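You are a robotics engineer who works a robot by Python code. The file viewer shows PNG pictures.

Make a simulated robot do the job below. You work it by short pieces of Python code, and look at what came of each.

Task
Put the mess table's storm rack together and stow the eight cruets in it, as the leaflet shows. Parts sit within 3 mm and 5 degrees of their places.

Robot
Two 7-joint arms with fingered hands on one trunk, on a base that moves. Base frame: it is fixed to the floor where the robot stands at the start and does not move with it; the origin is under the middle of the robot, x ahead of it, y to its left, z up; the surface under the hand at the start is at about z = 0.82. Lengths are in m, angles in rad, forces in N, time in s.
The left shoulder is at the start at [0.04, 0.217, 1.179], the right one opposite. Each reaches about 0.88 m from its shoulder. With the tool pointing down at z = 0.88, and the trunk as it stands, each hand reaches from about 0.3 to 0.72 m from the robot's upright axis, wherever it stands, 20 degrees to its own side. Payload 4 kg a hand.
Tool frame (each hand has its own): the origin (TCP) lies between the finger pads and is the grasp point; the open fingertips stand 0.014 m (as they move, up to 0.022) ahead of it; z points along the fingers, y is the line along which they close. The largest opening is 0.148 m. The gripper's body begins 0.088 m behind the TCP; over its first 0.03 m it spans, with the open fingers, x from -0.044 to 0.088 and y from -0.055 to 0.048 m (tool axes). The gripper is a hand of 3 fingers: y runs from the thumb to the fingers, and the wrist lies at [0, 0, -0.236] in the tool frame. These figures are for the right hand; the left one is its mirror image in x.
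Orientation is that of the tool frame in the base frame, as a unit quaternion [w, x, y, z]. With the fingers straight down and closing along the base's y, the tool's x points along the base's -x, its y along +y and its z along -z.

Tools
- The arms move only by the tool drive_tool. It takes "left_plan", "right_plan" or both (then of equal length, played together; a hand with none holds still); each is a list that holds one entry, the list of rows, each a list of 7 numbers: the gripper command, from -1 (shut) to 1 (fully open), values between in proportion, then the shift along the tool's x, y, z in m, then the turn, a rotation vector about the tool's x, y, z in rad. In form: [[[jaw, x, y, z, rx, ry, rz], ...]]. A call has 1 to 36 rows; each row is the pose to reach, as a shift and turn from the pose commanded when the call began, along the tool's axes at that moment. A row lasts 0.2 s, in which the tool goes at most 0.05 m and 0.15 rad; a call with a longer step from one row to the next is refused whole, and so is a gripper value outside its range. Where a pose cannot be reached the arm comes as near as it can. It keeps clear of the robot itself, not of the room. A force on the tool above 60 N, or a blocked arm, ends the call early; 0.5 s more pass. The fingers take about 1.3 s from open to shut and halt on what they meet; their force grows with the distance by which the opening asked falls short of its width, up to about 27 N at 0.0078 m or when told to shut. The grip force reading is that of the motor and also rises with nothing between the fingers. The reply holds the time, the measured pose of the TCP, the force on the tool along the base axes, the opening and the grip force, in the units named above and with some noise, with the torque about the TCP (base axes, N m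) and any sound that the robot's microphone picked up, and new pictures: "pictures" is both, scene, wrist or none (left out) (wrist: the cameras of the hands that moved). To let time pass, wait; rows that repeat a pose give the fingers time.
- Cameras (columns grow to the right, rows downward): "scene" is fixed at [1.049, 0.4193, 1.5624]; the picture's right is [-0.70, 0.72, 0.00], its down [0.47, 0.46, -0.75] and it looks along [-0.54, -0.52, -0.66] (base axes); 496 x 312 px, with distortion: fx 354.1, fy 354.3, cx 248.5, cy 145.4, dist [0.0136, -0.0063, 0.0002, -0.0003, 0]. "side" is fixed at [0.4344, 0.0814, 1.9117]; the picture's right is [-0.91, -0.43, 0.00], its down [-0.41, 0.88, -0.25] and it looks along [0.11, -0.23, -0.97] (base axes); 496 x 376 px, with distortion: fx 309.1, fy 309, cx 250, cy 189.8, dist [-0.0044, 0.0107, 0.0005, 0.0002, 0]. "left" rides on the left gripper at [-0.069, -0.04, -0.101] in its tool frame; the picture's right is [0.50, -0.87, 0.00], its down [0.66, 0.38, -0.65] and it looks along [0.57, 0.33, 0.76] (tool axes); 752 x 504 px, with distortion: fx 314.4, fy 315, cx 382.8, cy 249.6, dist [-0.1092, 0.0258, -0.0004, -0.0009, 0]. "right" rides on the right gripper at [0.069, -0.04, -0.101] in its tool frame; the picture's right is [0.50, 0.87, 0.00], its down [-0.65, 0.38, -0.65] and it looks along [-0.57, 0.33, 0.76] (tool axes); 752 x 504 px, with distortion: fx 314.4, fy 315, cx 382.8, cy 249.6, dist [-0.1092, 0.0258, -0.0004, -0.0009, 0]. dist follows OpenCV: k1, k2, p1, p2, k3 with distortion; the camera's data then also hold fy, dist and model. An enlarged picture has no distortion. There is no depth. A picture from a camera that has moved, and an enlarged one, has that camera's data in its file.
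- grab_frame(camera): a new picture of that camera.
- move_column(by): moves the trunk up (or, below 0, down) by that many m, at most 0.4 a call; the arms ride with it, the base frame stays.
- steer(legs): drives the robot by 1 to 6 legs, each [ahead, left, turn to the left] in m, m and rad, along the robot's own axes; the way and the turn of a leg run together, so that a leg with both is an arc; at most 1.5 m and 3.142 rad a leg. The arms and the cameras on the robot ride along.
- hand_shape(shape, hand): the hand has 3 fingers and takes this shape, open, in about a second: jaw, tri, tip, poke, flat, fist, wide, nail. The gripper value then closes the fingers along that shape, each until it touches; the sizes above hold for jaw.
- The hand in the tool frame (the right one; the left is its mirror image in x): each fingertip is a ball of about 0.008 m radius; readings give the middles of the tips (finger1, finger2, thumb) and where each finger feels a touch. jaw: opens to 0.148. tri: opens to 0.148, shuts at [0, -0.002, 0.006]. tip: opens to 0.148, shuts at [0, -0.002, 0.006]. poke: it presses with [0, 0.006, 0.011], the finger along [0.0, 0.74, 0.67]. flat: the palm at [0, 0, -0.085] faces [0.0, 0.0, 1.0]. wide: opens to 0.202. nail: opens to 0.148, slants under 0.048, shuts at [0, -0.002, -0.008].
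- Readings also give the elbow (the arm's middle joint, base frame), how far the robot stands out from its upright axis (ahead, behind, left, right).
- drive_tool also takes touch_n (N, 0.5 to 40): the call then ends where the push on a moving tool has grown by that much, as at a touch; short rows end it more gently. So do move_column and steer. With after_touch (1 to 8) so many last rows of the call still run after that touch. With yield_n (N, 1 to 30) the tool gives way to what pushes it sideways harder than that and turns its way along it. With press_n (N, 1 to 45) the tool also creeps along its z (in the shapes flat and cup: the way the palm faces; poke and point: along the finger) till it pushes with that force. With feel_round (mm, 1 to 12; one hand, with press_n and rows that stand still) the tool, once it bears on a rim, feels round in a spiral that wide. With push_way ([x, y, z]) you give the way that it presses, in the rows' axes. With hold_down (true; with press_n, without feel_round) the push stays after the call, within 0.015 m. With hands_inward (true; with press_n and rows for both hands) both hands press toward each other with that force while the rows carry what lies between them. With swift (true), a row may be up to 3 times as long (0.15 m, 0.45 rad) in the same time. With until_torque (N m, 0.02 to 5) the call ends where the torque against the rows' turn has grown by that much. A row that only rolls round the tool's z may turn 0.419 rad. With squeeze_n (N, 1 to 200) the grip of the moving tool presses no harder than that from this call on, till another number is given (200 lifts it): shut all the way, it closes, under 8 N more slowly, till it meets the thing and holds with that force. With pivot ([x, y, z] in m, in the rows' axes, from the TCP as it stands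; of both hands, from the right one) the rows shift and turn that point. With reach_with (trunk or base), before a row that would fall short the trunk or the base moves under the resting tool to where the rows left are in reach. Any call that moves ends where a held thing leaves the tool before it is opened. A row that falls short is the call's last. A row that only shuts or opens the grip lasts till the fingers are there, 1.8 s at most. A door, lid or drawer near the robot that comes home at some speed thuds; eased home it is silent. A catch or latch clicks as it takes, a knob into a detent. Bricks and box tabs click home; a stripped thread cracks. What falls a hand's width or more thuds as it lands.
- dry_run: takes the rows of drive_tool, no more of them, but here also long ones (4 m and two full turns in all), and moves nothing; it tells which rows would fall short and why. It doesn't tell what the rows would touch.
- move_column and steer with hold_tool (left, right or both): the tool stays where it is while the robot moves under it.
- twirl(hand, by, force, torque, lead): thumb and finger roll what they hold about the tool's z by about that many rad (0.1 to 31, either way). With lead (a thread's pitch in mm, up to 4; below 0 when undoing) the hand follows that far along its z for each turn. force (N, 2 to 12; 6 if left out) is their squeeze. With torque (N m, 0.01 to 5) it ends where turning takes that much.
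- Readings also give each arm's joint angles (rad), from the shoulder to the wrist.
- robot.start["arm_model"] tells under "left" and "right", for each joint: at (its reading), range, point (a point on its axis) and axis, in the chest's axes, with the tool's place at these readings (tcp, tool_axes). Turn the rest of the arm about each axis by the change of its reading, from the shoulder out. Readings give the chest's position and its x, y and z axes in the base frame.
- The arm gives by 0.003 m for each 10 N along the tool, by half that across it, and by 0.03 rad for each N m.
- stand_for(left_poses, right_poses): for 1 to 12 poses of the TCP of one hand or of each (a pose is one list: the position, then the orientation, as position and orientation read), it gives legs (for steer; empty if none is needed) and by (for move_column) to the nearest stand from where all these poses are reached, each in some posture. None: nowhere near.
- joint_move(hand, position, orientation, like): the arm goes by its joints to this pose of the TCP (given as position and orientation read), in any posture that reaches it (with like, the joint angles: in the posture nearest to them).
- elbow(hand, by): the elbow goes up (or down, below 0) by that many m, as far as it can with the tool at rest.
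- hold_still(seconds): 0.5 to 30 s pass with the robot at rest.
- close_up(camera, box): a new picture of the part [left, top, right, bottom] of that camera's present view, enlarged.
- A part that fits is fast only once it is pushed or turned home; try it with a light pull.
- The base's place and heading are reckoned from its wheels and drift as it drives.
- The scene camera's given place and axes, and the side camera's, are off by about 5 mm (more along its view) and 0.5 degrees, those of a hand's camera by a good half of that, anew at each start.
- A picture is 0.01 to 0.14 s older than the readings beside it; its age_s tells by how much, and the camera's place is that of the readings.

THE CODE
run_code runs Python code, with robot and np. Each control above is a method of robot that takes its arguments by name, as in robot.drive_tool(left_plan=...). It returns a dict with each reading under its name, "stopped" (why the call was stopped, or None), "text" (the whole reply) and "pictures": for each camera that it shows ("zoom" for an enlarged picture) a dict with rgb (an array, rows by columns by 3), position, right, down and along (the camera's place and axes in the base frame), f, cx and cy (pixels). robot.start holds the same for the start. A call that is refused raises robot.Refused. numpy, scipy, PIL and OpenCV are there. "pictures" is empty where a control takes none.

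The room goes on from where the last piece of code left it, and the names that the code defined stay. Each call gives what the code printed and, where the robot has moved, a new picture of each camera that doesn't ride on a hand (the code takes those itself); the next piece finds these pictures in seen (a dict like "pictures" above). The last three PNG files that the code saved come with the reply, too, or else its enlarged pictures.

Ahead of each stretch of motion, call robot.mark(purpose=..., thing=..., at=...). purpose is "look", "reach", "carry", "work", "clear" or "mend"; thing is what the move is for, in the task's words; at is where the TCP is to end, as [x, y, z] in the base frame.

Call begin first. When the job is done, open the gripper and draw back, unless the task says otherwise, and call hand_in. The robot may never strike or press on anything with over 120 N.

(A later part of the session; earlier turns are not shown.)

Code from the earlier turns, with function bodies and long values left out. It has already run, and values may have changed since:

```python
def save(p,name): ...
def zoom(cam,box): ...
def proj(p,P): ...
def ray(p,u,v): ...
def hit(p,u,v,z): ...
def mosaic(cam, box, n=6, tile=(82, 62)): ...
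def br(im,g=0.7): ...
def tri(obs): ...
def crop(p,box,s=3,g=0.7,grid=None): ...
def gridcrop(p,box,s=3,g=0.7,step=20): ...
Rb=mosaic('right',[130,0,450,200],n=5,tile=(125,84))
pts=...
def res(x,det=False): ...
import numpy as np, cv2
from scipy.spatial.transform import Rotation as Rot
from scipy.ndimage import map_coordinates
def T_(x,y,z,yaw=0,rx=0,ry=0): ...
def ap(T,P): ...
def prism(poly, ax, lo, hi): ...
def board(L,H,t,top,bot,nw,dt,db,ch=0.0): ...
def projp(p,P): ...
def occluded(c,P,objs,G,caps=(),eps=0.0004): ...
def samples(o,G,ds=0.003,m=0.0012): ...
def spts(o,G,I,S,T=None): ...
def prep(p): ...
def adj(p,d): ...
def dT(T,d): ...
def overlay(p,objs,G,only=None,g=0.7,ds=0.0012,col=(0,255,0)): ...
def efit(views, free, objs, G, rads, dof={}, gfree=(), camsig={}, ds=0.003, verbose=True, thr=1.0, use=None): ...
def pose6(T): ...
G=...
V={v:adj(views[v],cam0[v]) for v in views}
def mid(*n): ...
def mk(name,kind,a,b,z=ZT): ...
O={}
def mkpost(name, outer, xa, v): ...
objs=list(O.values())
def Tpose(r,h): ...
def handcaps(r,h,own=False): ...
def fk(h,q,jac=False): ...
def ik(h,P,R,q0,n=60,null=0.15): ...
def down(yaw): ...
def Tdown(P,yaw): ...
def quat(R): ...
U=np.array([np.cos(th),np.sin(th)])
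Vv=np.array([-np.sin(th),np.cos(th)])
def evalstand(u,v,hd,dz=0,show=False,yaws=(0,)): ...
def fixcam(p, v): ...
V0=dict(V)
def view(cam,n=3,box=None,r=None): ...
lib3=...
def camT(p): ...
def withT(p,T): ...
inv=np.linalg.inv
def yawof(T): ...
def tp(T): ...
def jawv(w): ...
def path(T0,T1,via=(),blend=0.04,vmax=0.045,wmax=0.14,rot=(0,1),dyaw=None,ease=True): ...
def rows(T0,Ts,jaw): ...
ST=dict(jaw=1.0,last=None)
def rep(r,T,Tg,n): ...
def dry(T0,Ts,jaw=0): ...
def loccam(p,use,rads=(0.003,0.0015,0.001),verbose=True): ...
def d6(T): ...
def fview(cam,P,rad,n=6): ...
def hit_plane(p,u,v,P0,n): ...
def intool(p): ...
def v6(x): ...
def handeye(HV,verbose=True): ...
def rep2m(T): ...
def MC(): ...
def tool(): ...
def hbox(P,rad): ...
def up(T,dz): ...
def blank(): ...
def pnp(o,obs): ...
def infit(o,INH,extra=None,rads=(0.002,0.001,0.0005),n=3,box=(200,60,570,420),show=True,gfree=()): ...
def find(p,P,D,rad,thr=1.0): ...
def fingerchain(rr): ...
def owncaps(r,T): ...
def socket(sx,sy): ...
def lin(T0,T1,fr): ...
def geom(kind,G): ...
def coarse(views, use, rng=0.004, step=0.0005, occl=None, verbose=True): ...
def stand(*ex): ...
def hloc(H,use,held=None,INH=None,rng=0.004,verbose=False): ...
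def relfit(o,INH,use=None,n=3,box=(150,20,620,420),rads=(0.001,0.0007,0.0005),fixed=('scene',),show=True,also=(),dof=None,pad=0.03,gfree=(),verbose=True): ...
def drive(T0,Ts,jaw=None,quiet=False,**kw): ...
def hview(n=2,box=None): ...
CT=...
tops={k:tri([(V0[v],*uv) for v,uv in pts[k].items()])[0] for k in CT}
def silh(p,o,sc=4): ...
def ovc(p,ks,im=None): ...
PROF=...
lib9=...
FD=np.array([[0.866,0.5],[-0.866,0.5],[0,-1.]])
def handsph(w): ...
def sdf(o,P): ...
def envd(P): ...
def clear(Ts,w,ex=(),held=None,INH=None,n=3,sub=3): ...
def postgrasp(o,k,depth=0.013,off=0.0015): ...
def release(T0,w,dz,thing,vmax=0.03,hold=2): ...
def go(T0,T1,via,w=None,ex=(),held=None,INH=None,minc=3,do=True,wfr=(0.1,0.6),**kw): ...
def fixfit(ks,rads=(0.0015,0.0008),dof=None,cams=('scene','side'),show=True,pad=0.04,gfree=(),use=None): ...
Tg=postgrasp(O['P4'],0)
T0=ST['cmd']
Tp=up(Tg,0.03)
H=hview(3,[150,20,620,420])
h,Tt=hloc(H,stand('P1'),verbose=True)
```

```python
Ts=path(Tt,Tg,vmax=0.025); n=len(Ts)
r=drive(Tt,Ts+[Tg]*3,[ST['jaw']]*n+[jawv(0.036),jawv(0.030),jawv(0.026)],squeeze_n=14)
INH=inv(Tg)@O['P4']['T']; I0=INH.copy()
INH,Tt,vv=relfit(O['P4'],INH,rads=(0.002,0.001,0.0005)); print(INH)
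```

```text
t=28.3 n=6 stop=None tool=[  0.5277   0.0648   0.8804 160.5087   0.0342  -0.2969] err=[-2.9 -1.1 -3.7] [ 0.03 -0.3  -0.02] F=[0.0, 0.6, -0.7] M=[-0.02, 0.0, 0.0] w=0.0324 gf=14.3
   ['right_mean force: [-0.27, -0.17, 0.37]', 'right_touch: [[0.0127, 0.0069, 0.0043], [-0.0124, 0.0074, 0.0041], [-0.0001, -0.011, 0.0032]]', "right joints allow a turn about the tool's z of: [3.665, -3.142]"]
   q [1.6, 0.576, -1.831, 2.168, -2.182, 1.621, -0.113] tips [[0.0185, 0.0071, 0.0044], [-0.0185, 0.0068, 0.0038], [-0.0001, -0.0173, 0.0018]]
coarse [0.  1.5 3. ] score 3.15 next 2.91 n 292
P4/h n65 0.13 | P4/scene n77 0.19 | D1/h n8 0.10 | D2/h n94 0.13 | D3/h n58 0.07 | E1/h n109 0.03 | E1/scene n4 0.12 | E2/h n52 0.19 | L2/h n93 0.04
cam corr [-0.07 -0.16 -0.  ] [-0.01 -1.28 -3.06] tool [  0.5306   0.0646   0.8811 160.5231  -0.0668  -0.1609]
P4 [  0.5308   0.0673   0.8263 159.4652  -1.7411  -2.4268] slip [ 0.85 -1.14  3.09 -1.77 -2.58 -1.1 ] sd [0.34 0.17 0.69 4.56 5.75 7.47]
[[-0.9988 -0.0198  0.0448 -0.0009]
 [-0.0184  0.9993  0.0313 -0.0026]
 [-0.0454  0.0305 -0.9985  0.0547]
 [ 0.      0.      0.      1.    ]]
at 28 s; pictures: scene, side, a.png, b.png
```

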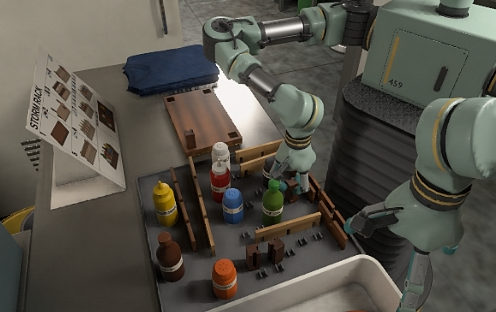

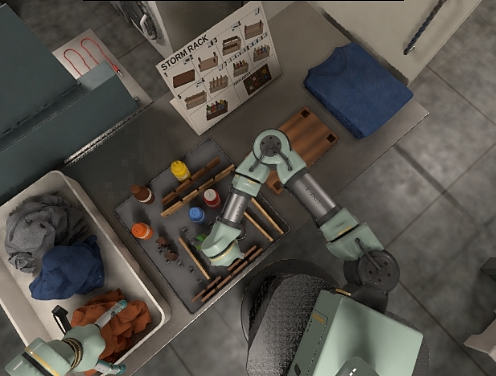

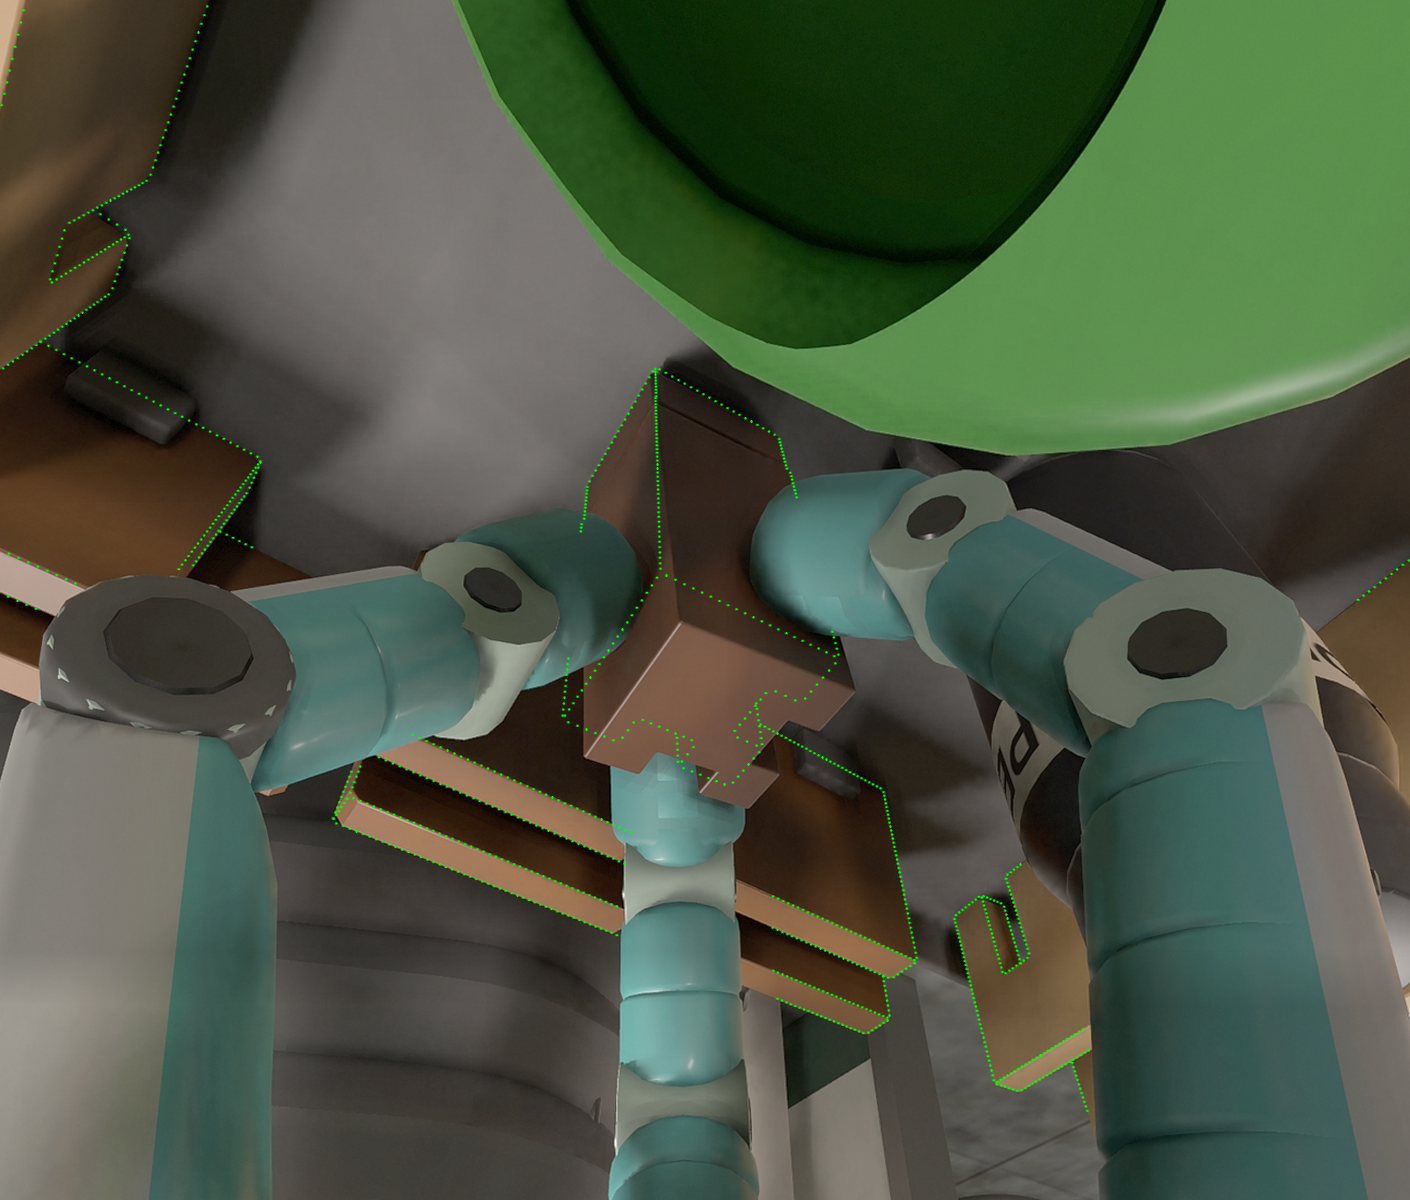

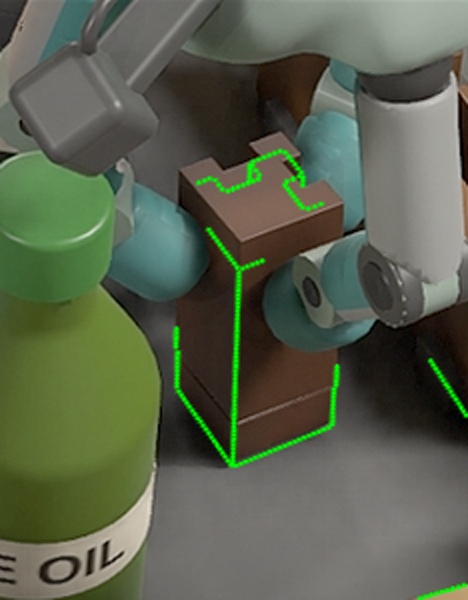

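```python
lib10=r'''
from scipy.ndimage import gaussian_filter1d
def cem(views,o,sig,piv=None,verbose=True,N=6000,seed=0):
    rng=np.random.default_rng(seed); sig=np.array(sig,float); piv=o['T'][:3,3].copy() if piv is None else np.array(piv); D_=[]
    for p in views:
        im=prep(p); H,W=im.shape[:2]
        I,Ss=samples(o,G,0.002 if o['kind']=='post' else 0.003); P,D=spts(o,G,I,Ss); uv=projp(p,P); dist=(P-p['position'])@p['along']
        v=(uv[:,0]>5)&(uv[:,0]<W-5)&(uv[:,1]>5)&(uv[:,1]<H-5)&(dist>0.02)
        if v.sum()<3: continue
        v[v]=~occluded(p['position'],P[v],objs,G,p.get('caps',()))
        if v.sum()<3: continue
        P,D,uv,dist=P[v],D[v],uv[v],dist[v]; t=projp(p,P+D*1e-4)-uv; t/=np.linalg.norm(t,axis=1)[:,None]; n=np.stack([-t[:,1],t[:,0]],1)
        Jn=np.stack([((projp(p,P+e*1e-4)-uv)*n).sum(1)/1e-4 for e in np.eye(3)],1); Jn=np.hstack([Jn,np.cross(P-piv,Jn)])
        K=int(min(160,np.sqrt(((Jn*sig)**2).sum(1)).max()*3+4)); s=np.arange(-K,K+1.); prof=0
        for a in(-3,0,3):
            Q=uv[:,None,:]+n[:,None,:]*s[None,:,None]+t[:,None,:]*a
            prof=prof+np.stack([map_coordinates(im[...,c],[Q[...,1],Q[...,0]],order=1,mode='nearest') for c in range(3)],-1)/3
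        gr=np.minimum(np.linalg.norm(np.gradient(prof,axis=1),axis=2),5)**0.7
        if 'tool' in p:
            teal=(prof[...,1]>prof[...,0]*1.02+1).astype(np.uint8); gr[cv2.dilate(teal,np.ones((1,9)))>0]=0.5
        gr[:,[0,-1]]=0; D_.append((Jn,gr,K,p['f']/np.median(dist)))
    def score(X,bl):
        sc=0;n=0
        for Jn,gr,K,pm in D_:
            g=gaussian_filter1d(gr,max(0.7,bl*pm),axis=1); ix=np.clip(np.round(X@Jn.T).astype(int)+K,0,2*K); sc=sc+g[np.arange(len(Jn))[None,:],ix].sum(1); n+=len(Jn)
        return sc/n*(1-0.004*((X/np.maximum(sig,1e-9))**2).sum(1))
    X=rng.normal(size=(N*3,6))*sig
    for bl,k,keep in ((0.0008,0.3,150),(0.0006,0.2,100),(0.0004,0.12,60),(0.0003,0.07,30),(0.0002,0.04,15),(0.00015,0.02,5)):
        E=X[np.argsort(-score(X,bl))[:keep]]; X=np.vstack([E,E[rng.integers(0,keep,N)]+rng.normal(size=(N,6))*sig*k*rng.uniform(0.2,1.5,(N,1))])
    sc=score(X,0.00015); b=X[np.argmax(sc)]
    if verbose: print('cem',o['name'],(b[:3]*1000).round(1),np.degrees(b[3:]).round(1),'score %.2f (start %.2f)'%(sc.max(),score(np.zeros((1,6)),0.00015)[0]))
    R=Rot.from_rotvec(b[3:]).as_matrix(); T=o['T'].copy(); T[:3,3]=piv+R@(T[:3,3]-piv)+b[:3]; T[:3,:3]=R@T[:3,:3]; o['T']=T
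def relfit(o,INH,use=None,n=3,box=(150,20,620,420),rads=(0.0008,0.0006,0.0005),fixed=('scene',),show=True,also=(),dof=None,pad=0.03,gfree=(),verbose=False,sig=None):
    H=hview(n,list(box)); use=list(use or stand(o['name'])); h,Tt=hloc(H,use,o,INH); vv={'h':h}
    for cam in fixed: vv[cam]=fview(cam,ap(o['T'],np.array(geom(o['kind'],G)[0]).reshape(-1,3)),pad)
    cem(vv.values(),o,sig or [0.001]*3+[0.015]*3,piv=Tt[:3,3])
    cs={'h':[0.001]*3+[0.002]*3}; cs.update({k:[0,0,0,0.0003,0.0003,0.0003] for k in fixed})
    d={o['name']:[0.003]*3+[0.05]*3}; d.update(dof or {})
    out=efit(vv,[o]+list(also),objs,G,list(rads),camsig=cs,dof=d,use=[o]+use+[a for a in also if not any(a is u for u in use)],ds=0.002,gfree=gfree,verbose=verbose)
    Tt=camT(vv['h'])@inv(MC()); I=inv(Tt)@o['T']; ST['Tv']=Tt
    print('tool',tp(Tt),'vs cmd',((Tt-H['tool'])[:3,3]*1000).round(2),d6(Tt@inv(H['tool']))[3:].round(2))
    print(o['name'],pose6(o['T']),'slip',d6(inv(INH)@I).round(2),'sd',np.round([v[1]*1000 for k,v in out.items() if k[1]==o['name']],2))
    if show:
        save(overlay(vv['h'],objs,G),'a.png')
        for cam,fn in zip(fixed,('b.png','c.png')):
            im=overlay(vv[cam],objs,G); s=2 if max(im.shape)<500 else 1; save(cv2.resize(im,None,fx=s,fy=s,interpolation=cv2.INTER_CUBIC),fn)
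    return I,Tt,vv
'''
exec(lib10)
INH,Tt,vv=relfit(O['P4'],I0,sig=[0.003]*3+[0.04]*3,box=(200,80,570,400),verbose=True); print(INH)
```

```text
coarse [-0.5  1.   3. ] score 3.34 next 3.15 n 231
cem P4 [-2.2 -3.9  5.1] [ 5.7 -2.5  2. ] score 2.18 (start 1.45)
P4/h n105 0.04 | P4/scene n85 0.12 | D1/h n5 0.18 | D2/h n86 0.12 | E1/h n109 0.04 | E1/scene n6 0.16 | E2/h n37 0.07 | L2/h n92 0.05
tool [  0.5308   0.0647   0.8811 160.5247  -0.0237  -0.1001] vs cmd [ 0.21 -1.23 -3.  ] [-0.02 -0.1  -0.  ]
P4 [  0.5318   0.0678   0.8287 160.5816  -6.2068   0.3349] slip [ 0.14 -1.83  5.35 -6.2   0.23  0.07] sd [0.28 0.17 0.49 2.93 4.05 5.14]
[[-1.      0.0014 -0.0039 -0.0001]
 [ 0.001   0.9942  0.1079 -0.0033]
 [ 0.0041  0.1079 -0.9942  0.0525]
 [ 0.      0.      0.      1.    ]]
at 28 s; pictures: a.png, b.png
```

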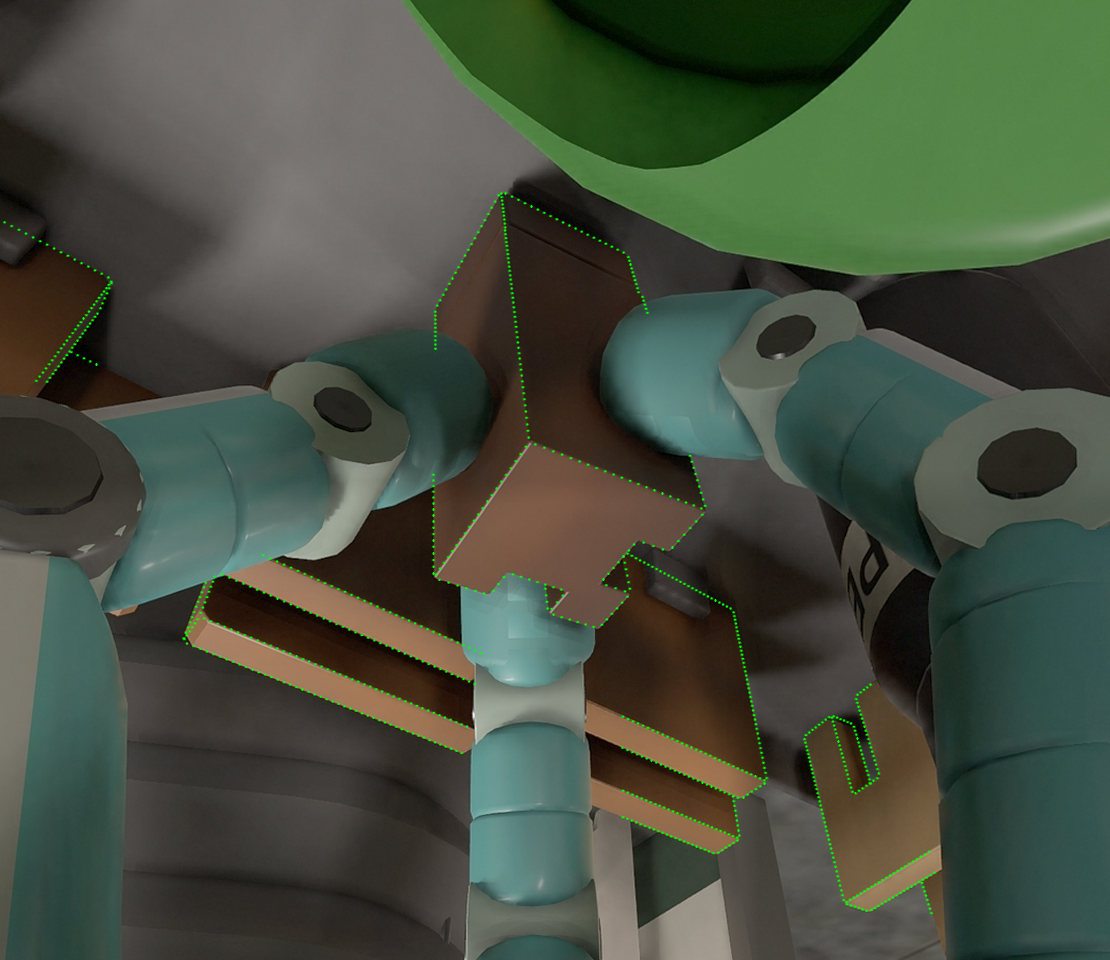

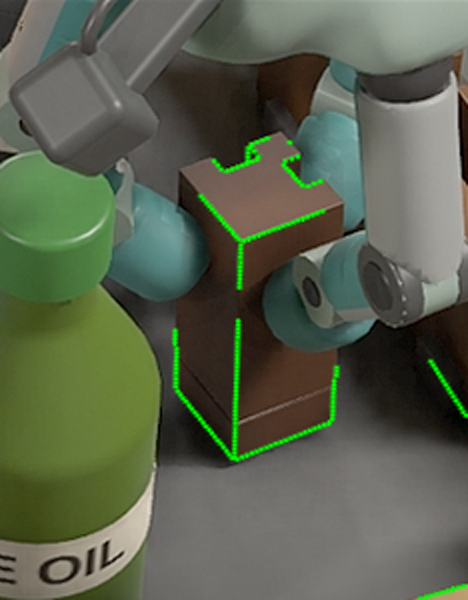

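```python
import time
src=lib3[lib3.index('def path('):lib3.index('def rows(')].replace("n=int(np.ceil(Ct+1.3)); w=np.ones(n); w[0]=0.55; w[-1]=0.3; w[-2]=min(w[-2],0.75)","n=max(4,int(np.ceil(Ct+2.2))); w=np.ones(n); w[0]=0.55; w[-3:]=[0.75,0.38,0.1]")
exec(src)
S=socket(1,1); T1=up(S,0.012+0.007)@inv(INH)
robot.mark(purpose='carry',thing='corner post',at=(S@inv(INH))[:3,3].tolist())
r=go(Tt,T1,[[*Tt[:2,3],1.005],[*T1[:2,3],0.985]],held=O['P4'],INH=INH,rot=(0.2,0.85),blend=0.05,minc=0)
g1=robot.grab_frame(camera='right')['pictures']['right']; time.sleep(1.0); g2=robot.grab_frame(camera='right')['pictures']['right']
print(g1['position'],g2['position'],np.abs(g1['rgb'].astype(float)-g2['rgb']).mean(), cv2.phaseCorrelate(g1['rgb'][:200,:,0].astype(np.float32),g2['rgb'][:200,:,0].astype(np.float32)))
INH,Tt,vv=relfit(O['P4'],INH,sig=[0.0015]*3+[0.03]*3); print('vs socket',d6(inv(S)@O['P4']['T']))
```

```text
20 rows; clearance [(0.2, 'table', 'held@0'), (7.1, 'oil', 'cam@0'), (7.5, 'base', 'held@20'), (12.6, 'E1', 'f2tip@0')] every row is in reach
t=33.5 n=20 stop=None tool=[ 0.4909 -0.5236  0.9047 67.6198  2.5755  5.6789] err=[-1.3  3.5 -2.1] [0.01 0.04 0.5 ] F=[0.2, -0.7, -0.6] M=[-0.04, 0.01, 0.04] w=0.0317 gf=14.1
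   ['right_touch: [[0.0134, 0.0079, 0.0034], [-0.0133, 0.0091, 0.004], [0.0002, -0.01, 0.003]]', "right joints allow a turn about the tool's z of: [3.665, -2.269]"]
   q [1.682, 1.388, -1.887, 0.955, -2.014, 1.838, -0.637] tips [[0.0182, 0.0081, 0.0039], [-0.0171, 0.0084, 0.0041], [0.0002, -0.0158, 0.0014]]
[ 0.5116 -0.6071  1.0014] [ 0.5116 -0.6071  1.0014] 2.4916545297196895 ((-0.00023604111709119024, -0.0012651324433647915), 0.9596763660510381)
coarse [ 1.5 -4.  -0.5] score 2.87 next 2.65 n 277
cem P4 [-0.7  0.4 -0.4] [-0.4  0.2 -0.6] score 2.70 (start 2.02)
tool [ 0.4912 -0.523   0.9066 67.5285  2.6448  5.6454] vs cmd [-1.    4.17 -0.26] [0.07 0.01 0.4 ]
P4 [ 0.4882 -0.5216  0.854  66.7275  0.1095  0.3259] slip [-0.29  0.89 -0.14  0.08  0.38 -0.85] sd [0.13 0.19 0.25 4.   2.63 5.24]
vs socket [ 3.1993  3.4556 18.6076  0.1108  0.3255 -0.4544]
at 33 s; pictures: scene, side, a.png, b.png
```

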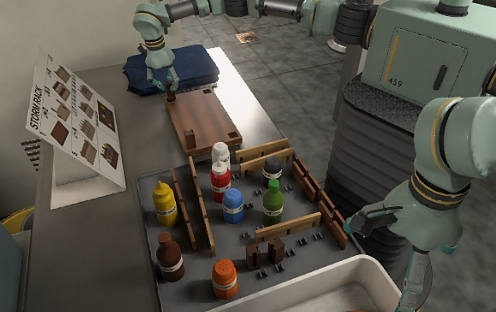

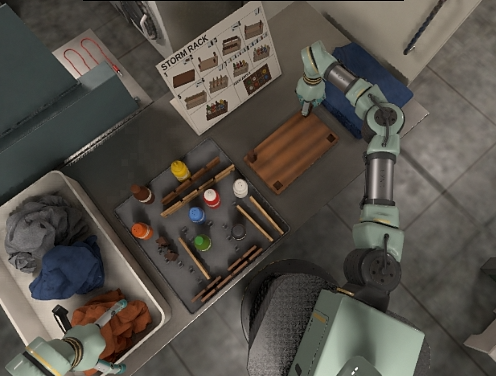

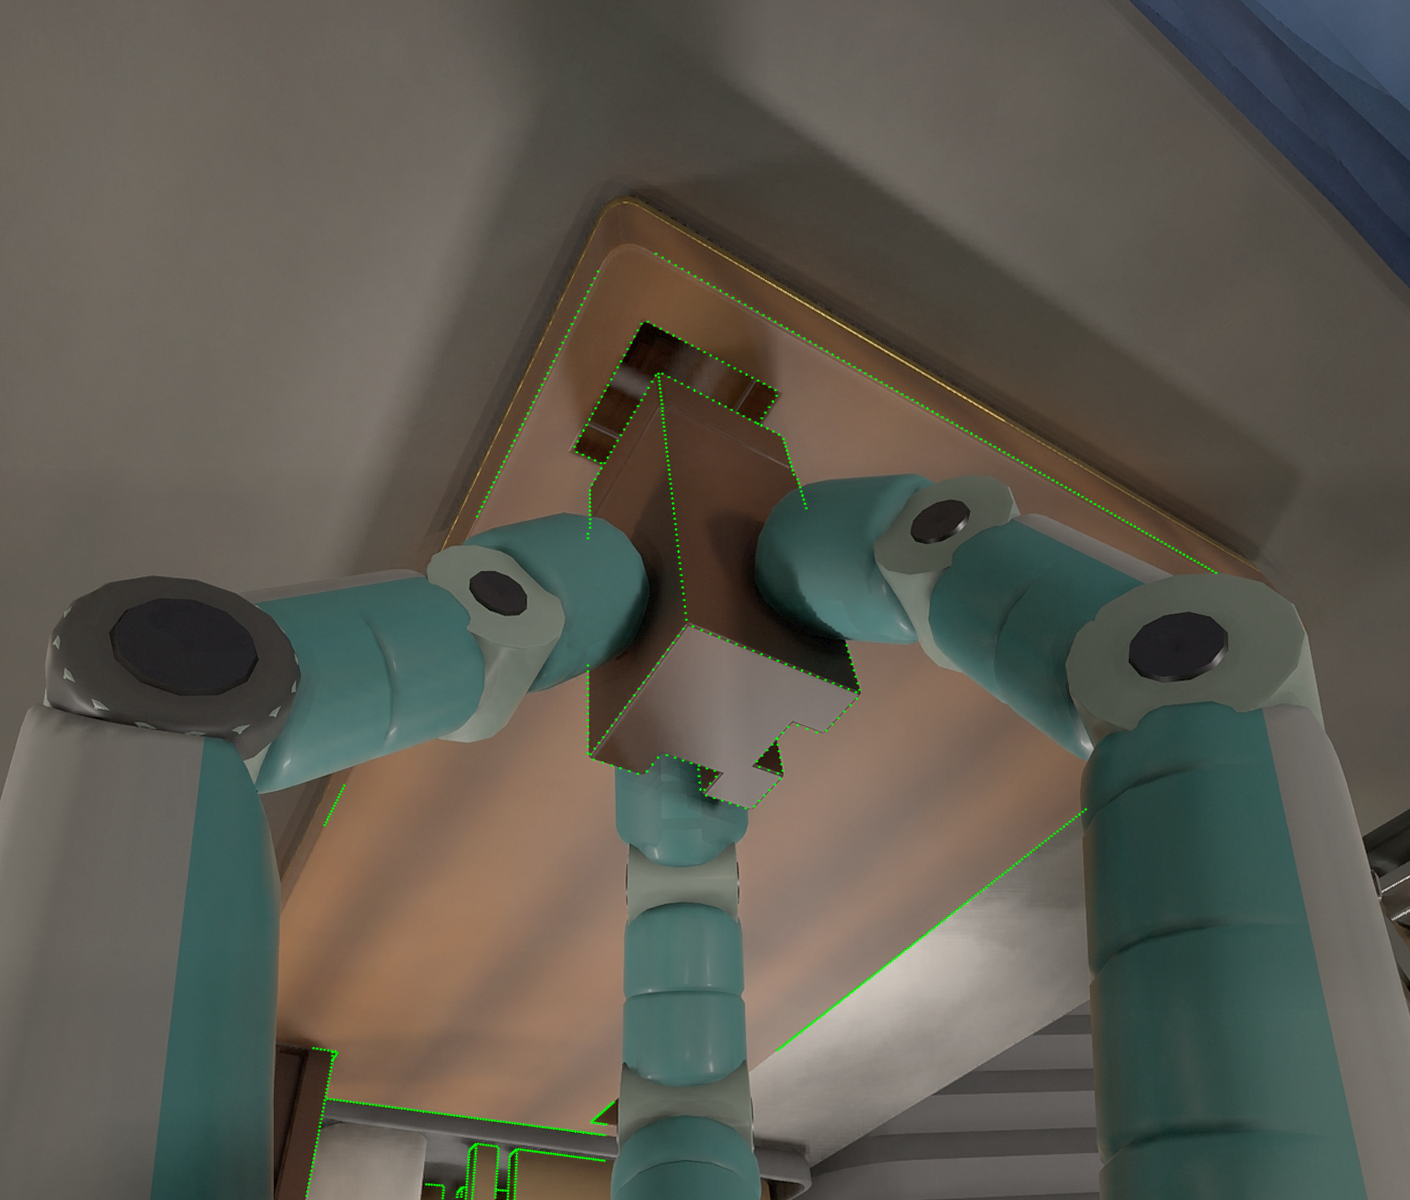

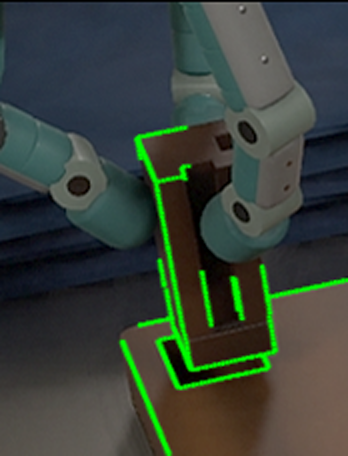

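```python
r=robot.hold_still(seconds=1.0); ST['last']=r; print(r['time'],r['right_position'],r['right_joint angles'],r['chest position'])
ST['cmd']=Tt
INH,Tt,vv=relfit(O['P4'],INH,show=False); print('vs socket',d6(inv(S)@O['P4']['T'])); blank()
```

```text
34.5 [0.4918, -0.5239, 0.9055] [1.682, 1.388, -1.887, 0.953, -2.014, 1.838, -0.637] [0.145, 0.1828, 1.1819]
coarse [ 0.   0.  -0.5] score 3.68 next 3.24 n 266
cem P4 [-0.2  0.  -0.3] [ 0.3  0.3 -0. ] score 2.70 (start 2.49)
tool [ 0.491  -0.5227  0.9067 67.5024  2.6887  5.6493] vs cmd [-0.22  0.26  0.03] [ 0.04  0.01 -0.03]
P4 [ 0.4873 -0.5211  0.854  66.83    0.7812  0.2383] slip [-0.09  0.72  0.02  0.65 -0.05  0.13] sd [0.13 0.19 0.25 4.05 2.64 5.29]
vs socket [ 3.304   4.498  18.6634  0.7819  0.2359 -0.3532]
at 34 s; pictures: scene, side, a.png
```

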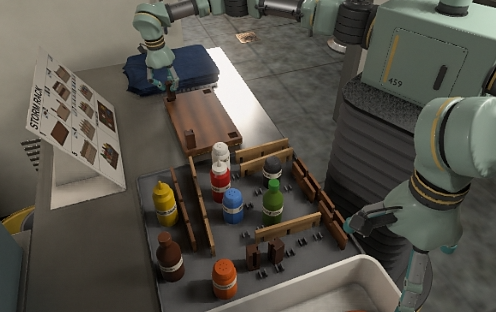

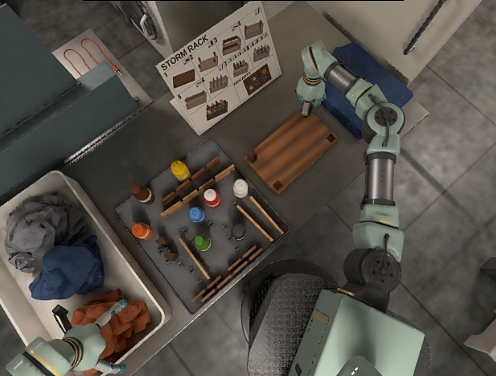

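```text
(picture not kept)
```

```python
def seat_post(o,INH,Tt,S,tries=3):
    for i in range(tries):
        e=d6(inv(S)@o['T']); print('vs socket',e.round(2))
        if np.abs(e[:2]).max()<(1.6 if e[2]>14.5 else 1.0) and np.abs(e[3:]).max()<2: break
        T1=up(S,0.012+0.003)@inv(INH); drive(Tt,lin(Tt,T1,[0.55,0.9,1]),quiet=True)
        INH,Tt,vv=relfit(o,INH,show=False)
    else: print('not lined up'); return INH,Tt,False
    Ts=[up(S,z)@inv(INH) for z in (0.0145,0.0135,0.009,0.004,0.001,-0.001,-0.003)]
    r=drive(Tt,Ts,touch_n=4)
    INH,Tt,vv=relfit(o,INH); e=d6(inv(S)@o['T']); print('seated?',e.round(2))
    return INH,Tt,e[2]<2.5
INH,Tt,ok=seat_post(O['P4'],INH,Tt,S)
```

```text
vs socket [ 3.3   4.5  18.66  0.78  0.24 -0.35]
coarse [-2.5  2.  -0.5] score 3.25 next 2.98 n 241
cem P4 [-0.1  0.3 -0.6] [ 0.2 -0.1  0.2] score 2.69 (start 2.62)
tool [ 0.4946 -0.529   0.9029 67.5544  2.6781  4.9913] vs cmd [ 1.48 -1.53 -0.14] [ 0.08  0.15 -0.33]
P4 [ 0.4915 -0.5272  0.8499 66.9579  0.11   -0.0301] slip [ 0.17  0.1  -0.37 -0.06 -0.01  0.1 ] sd [0.14 0.19 0.25 4.16 2.62 5.24]
vs socket [-0.63 -1.7  14.5   0.11 -0.03 -0.22]
coarse [0.  0.  0.5] score 3.46 next 3.34 n 249
cem P4 [ 0.  -0.4  0.5] [ 0.1 -0.  -0.2] score 2.71 (start 2.67)
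tool [ 0.4936 -0.5275  0.9035 68.0123  2.4592  4.7309] vs cmd [0.42 0.14 0.09] [-0.11 -0.19  0.24]
P4 [ 0.4906 -0.526   0.8507 67.1655 -0.1029 -0.0406] slip [-0.13  0.04  0.3   0.12 -0.07 -0.26] sd [0.13 0.19 0.26 4.31 2.64 5.29]
vs socket [ 0.12 -0.49 15.38 -0.1  -0.04 -0.02]
t=38.4 n=7 stop=stopped in row 7 (right hand): the force on the tool changed by as much as was asked; the commanded pose now lies on the row's line, as far along as the tool got tool=[ 0.4945 -0.5289  0.8877 68.0159  2.3605  4.7652] err=[ 1.3 -1.4  2.6] [-0.1  -0.08 -0.  ] F=[-1.1, 0.6, 0.5] M=[-0.02, 0.03, 0.03] w=0.0317 gf=14.6
   ['right_touch: [[0.0127, 0.0086, 0.0035], [-0.0128, 0.0091, 0.0041], [0.0004, -0.0089, 0.0016]]', "right joints allow a turn about the tool's z of: [3.665, -2.269]", "stopped in row 7 (right hand): the force on the tool changed by as much as was asked; the commanded pose now lies on the row's line, as far along as the tool got"]
   q [1.609, 1.367, -1.871, 0.902, -1.943, 1.758, -0.642] tips [[0.0189, 0.0093, 0.0037], [-0.0187, 0.0091, 0.0039], [0.0002, -0.0158, 0.0014]]
coarse [-1.  -0.5 -1.5] score 3.92 next 3.36 n 170
cem P4 [-0.8  0.2  0.1] [-0.   1.1 -0.2] score 2.64 (start 1.81)
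tool [ 0.4954 -0.5284  0.8891 68.0018  2.4174  4.7716] vs cmd [0.94 0.45 1.42] [ 0.06  0.01 -0.02]
P4 [ 0.4902 -0.5264  0.8368 66.9788  1.4426  0.4947] slip [-0.34  2.28  0.45  1.52  0.48 -0.19] sd [0.26 0.57 0.3  9.15 4.62 6.86]
seated? [-0.4  -0.24  1.45  1.44  0.49 -0.21]
at 38 s; pictures: scene, side, a.png, b.png
```

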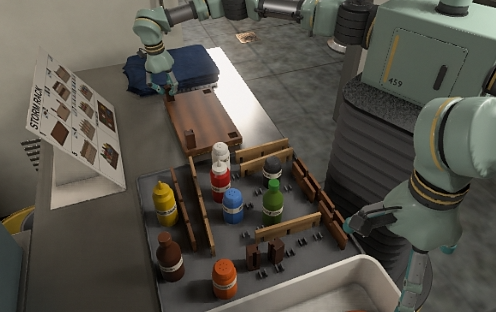

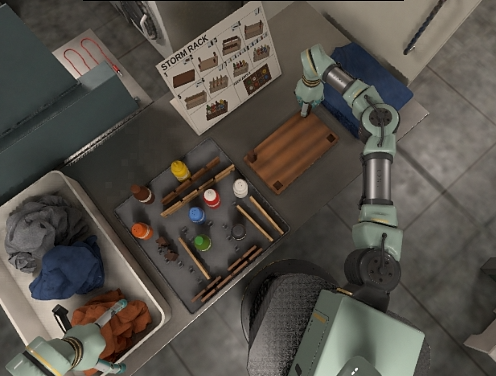

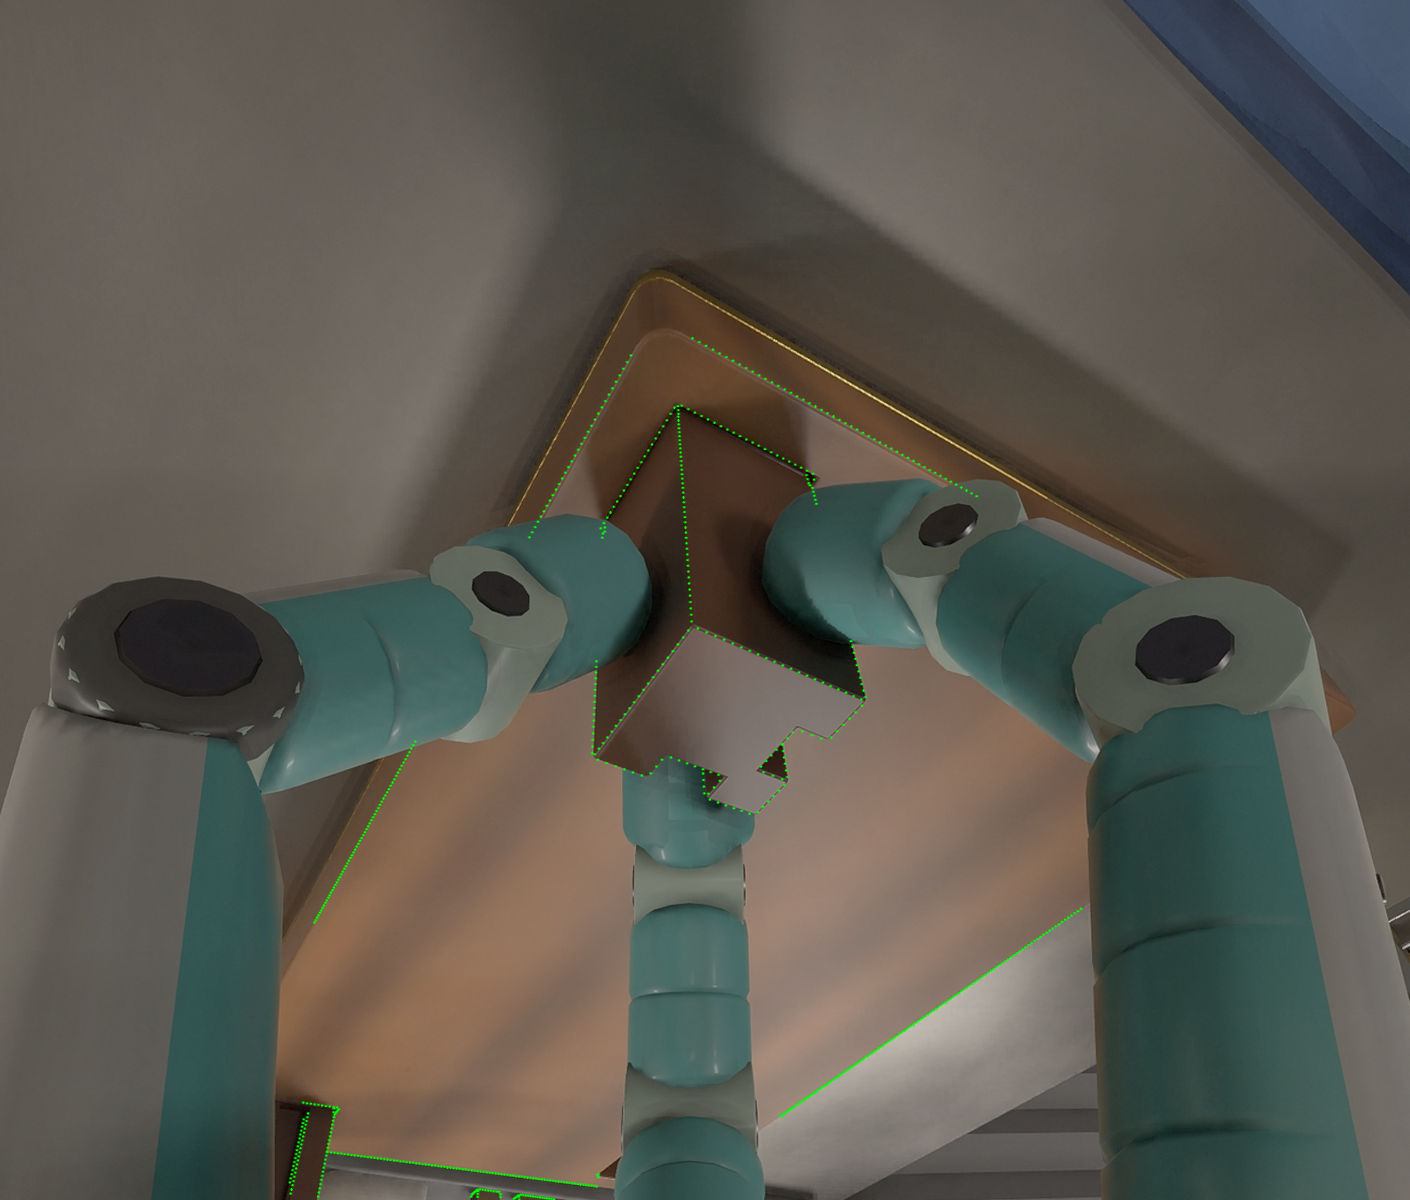

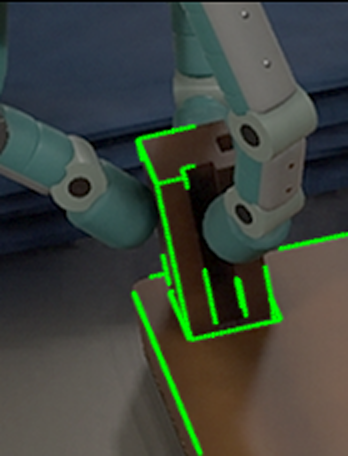

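```python
def look(ex=(),n=3,box=(150,20,620,420),rng=0.005,show=True):
    H=hview(n,list(box)); h,Tt=hloc(H,stand(*ex),rng=rng); print('tool',tp(Tt),'vs cmd',((Tt-ST['cmd'])[:3,3]*1000).round(1))
    if show: save(overlay(h,objs,G),'a.png')
    return Tt,h
def mix(Tt,k=0.3):   # basis for the next move: between measured and commanded pose
    return lin(Tt,ST['cmd'],[k])[0]
r=release(Tt,0.052,0.045,'corner post'); O['P4']['T']=socket(1,1)
Tg=postgrasp(O['P2'],0,off=-0.002); T0=ST['cmd']; Tp=up(Tg,0.028)
robot.mark(purpose='reach',thing='corner post',at=Tg[:3,3].tolist())
r=go(T0,Tp,[[*T0[:2,3],1.02],[*Tg[:2,3],1.02]],w=0.048,rot=(0.1,0.8),blend=0.06)
Tt,h=look()
vv=fixfit(['P4','P1']); print(d6(inv(socket(1,1))@O['P4']['T']),d6(inv(socket(-1,1))@O['P1']['T']))
```

```text
22 rows; clearance [(12.1, 'P2', 'f2tip@22'), (16.7, 'chilli', 'thmid@22'), (24.7, 'P3', 'f1tip@22'), (24.9, 'P4', 'f2tip@0')] every row is in reach
t=46.3 n=22 stop=None tool=[ 0.7414  0.1271  0.9093 60.5176  0.0194 -0.049 ] err=[ 0.3  0.8 -2.7] [ 0.02 -0.05 -0.07] F=[0.9, -0.4, -0.7] M=[-0.02, -0.01, 0.02] w=0.0489 gf=0.1
   ["right joints allow a turn about the tool's z of: [2.443, -3.84]"]
   q [1.532, 0.209, -1.593, 1.134, -2.178, 1.843, 0.857] tips [[0.0277, 0.0165, 0.006], [-0.0281, 0.0153, 0.0053], [0.0003, -0.0325, 0.0058]]
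coarse [1. 1. 2.] score 3.22 next 2.97 n 327
tool [ 0.74    0.1255  0.9096 60.4892  0.0798  0.0707] vs cmd [-1.1 -0.8 -2.5]
P4/scene n189 0.10 | P4/side n229 0.09 | P1/scene n119 0.06 | P1/side n184 0.08
[-0.3215 -0.4594  1.3313 -0.0663  0.4317  0.1045] [-0.5664  0.202   1.3032  0.2126  0.1443 -0.6425]
at 46 s; pictures: scene, side, a.png, b.png, c.png
```

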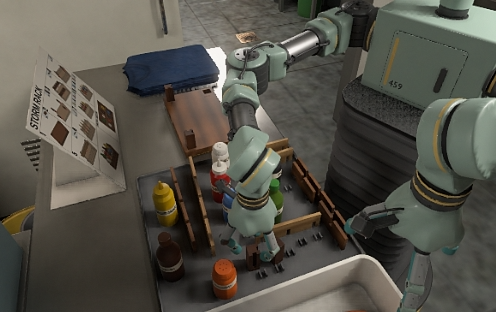

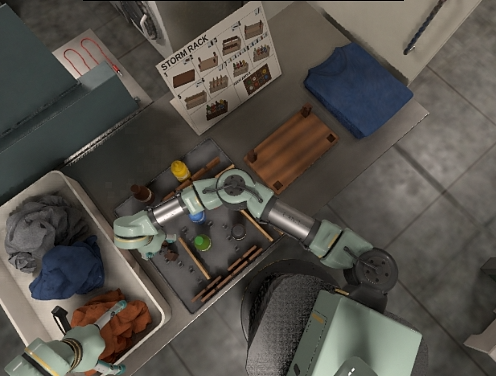

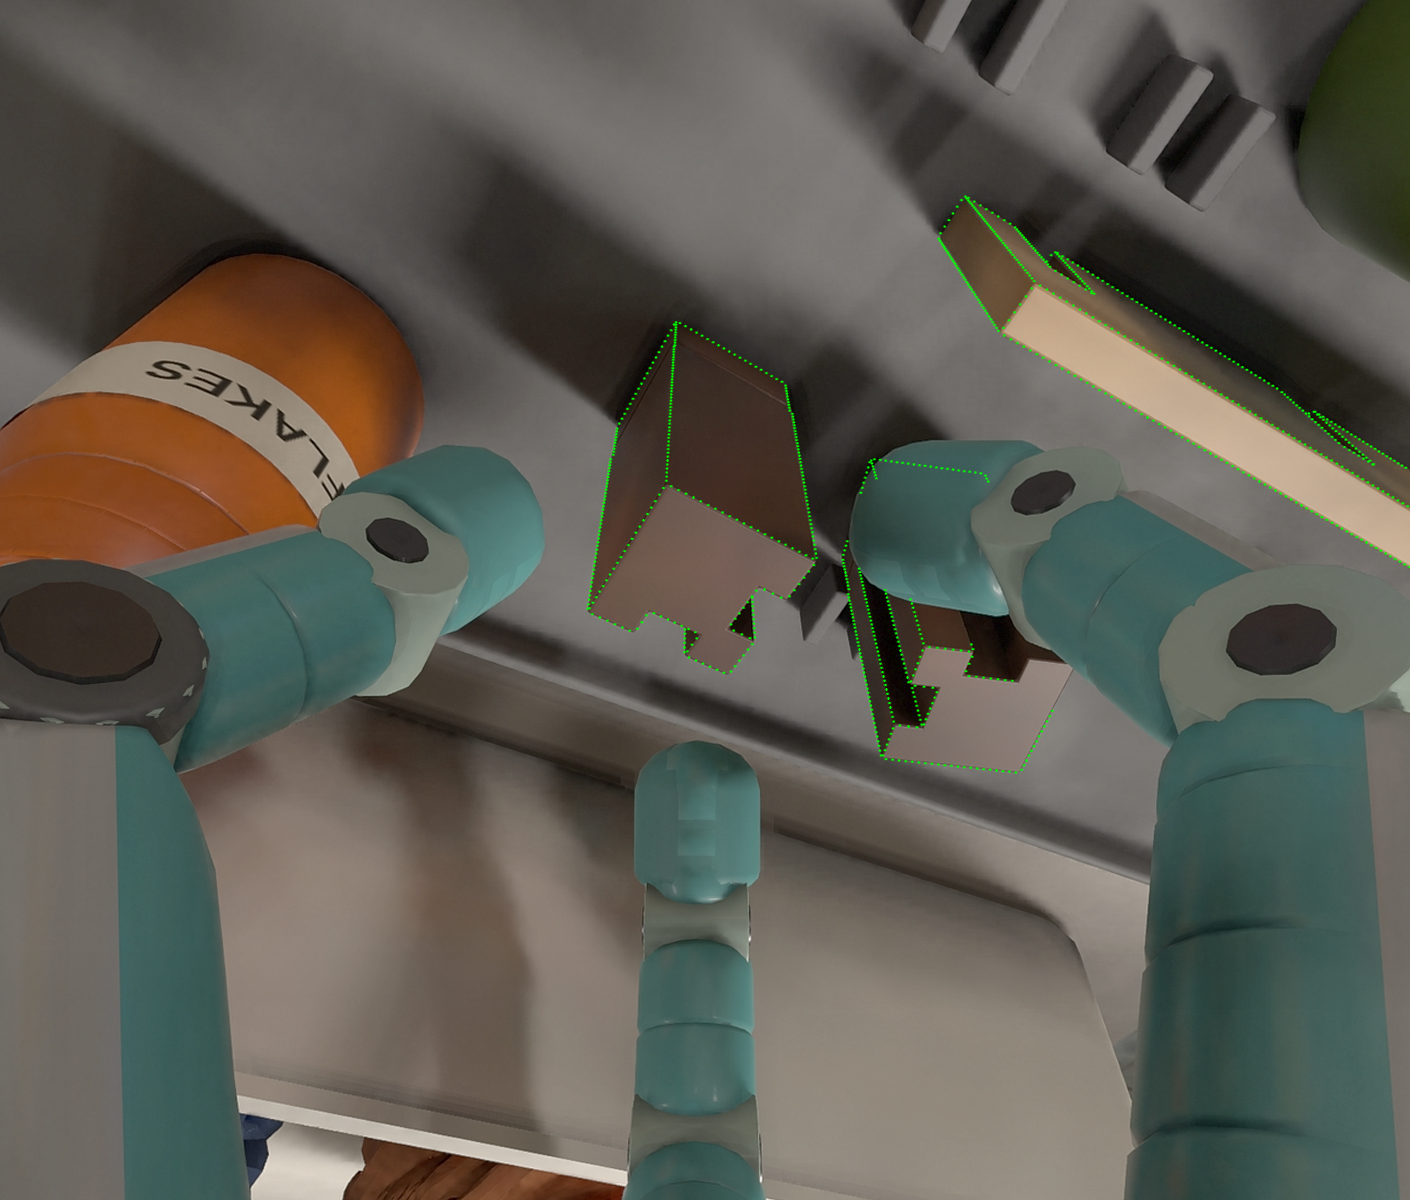

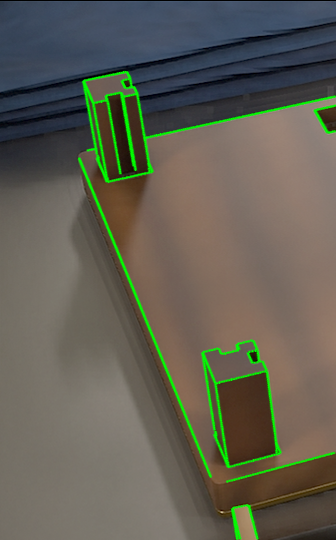

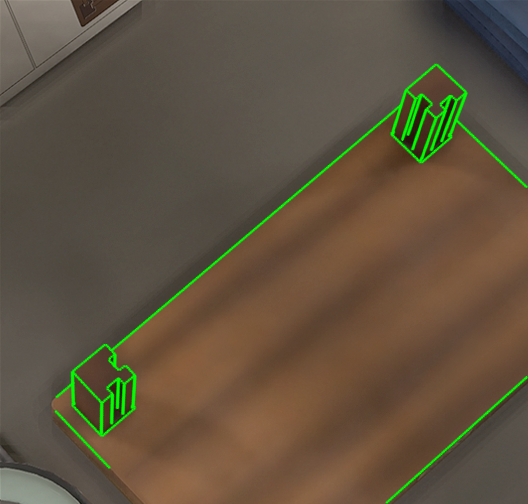

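```python
def grip(T0,Tg,ws,sq,vmax=0.025):
    Ts=path(T0,Tg,vmax=vmax); n=len(Ts)
    return drive(T0,Ts+[Tg]*len(ws),[ST['jaw']]*n+[jawv(w) for w in ws],squeeze_n=sq)
G['hd']=0.0107
r=grip(mix(Tt),Tg,[0.036,0.031,0.0275],10)
INH,Tt,vv=relfit(O['P2'],inv(Tg)@O['P2']['T'],sig=[0.003]*3+[0.04]*3,box=(200,60,620,400)); print(INH)
# socket depth from the first hand-camera picture
p=withT(Rb,camT(V['R0'])); im=br(p,0.5).copy(); s_=G['s']/2
for d,col in((0.0107,(0,255,0)),(0.014,(255,0,0))):
    Q=projp(p,ap(O['base']['T'],[[-2*G['p']+a*s_,-G['q']+b*s_,-d] for a,b in((-1,-1),(1,-1),(1,1),(-1,1),(-1,-1))]))
    for a_,b_ in zip(Q[:-1],Q[1:]):
        for f in np.linspace(0,1,12): cv2.circle(im,tuple(np.round(a_+(b_-a_)*f).astype(int)),1,col,-1)
save(cv2.resize(im[420:640,1260:1480],None,fx=3,fy=3,interpolation=cv2.INTER_CUBIC),'c.png')
```

```text
t=49.2 n=5 stop=None tool=[ 0.742   0.1277  0.8829 60.5054 -0.1295  0.0236] err=[ 1.   1.4 -1.2] [-0.13  0.02 -0.08] F=[-0.2, 0.2, -0.1] M=[-0.03, -0.03, 0.01] w=0.0298 gf=8.8
   ['right_mean force: [-0.25, -0.11, -0.05]', 'right_touch: [[0.0142, 0.0097, 0.0051], [-0.0125, 0.0089, 0.0046], [0.0001, -0.0123, 0.0039]]', "right joints allow a turn about the tool's z of: [2.443, -3.84]"]
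   q [1.487, 0.195, -1.599, 1.101, -2.189, 1.799, 0.86] tips [[0.0188, 0.0101, 0.0047], [-0.0178, 0.0088, 0.0053], [0.0, -0.0181, 0.0043]]
coarse [-1.  -0.5  0.5] score 3.43 next 3.04 n 179
cem P2 [ 0.9 -1.2  1.5] [ 1.1  1.9 -1.3] score 2.36 (start 1.63)
tool [ 0.742   0.1269  0.8831 60.5481 -0.0076  0.0985] vs cmd [ 0.95  0.54 -0.89] [-0.01  0.1  -0.04]
P2 [ 0.7392  0.1279  0.8268 59.4059  2.4903 -0.2115] slip [-0.42  0.85  1.48  2.41 -0.29 -1.14] sd [0.15 0.2  0.36 4.04 2.97 5.84]
[[-0.9998 -0.0197  0.0055  0.0004]
 [-0.0199  0.9989 -0.0419  0.0029]
 [-0.0047 -0.042  -0.9991  0.0563]
 [ 0.      0.      0.      1.    ]]
at 49 s; pictures: scene, side, a.png, b.png, c.png
```

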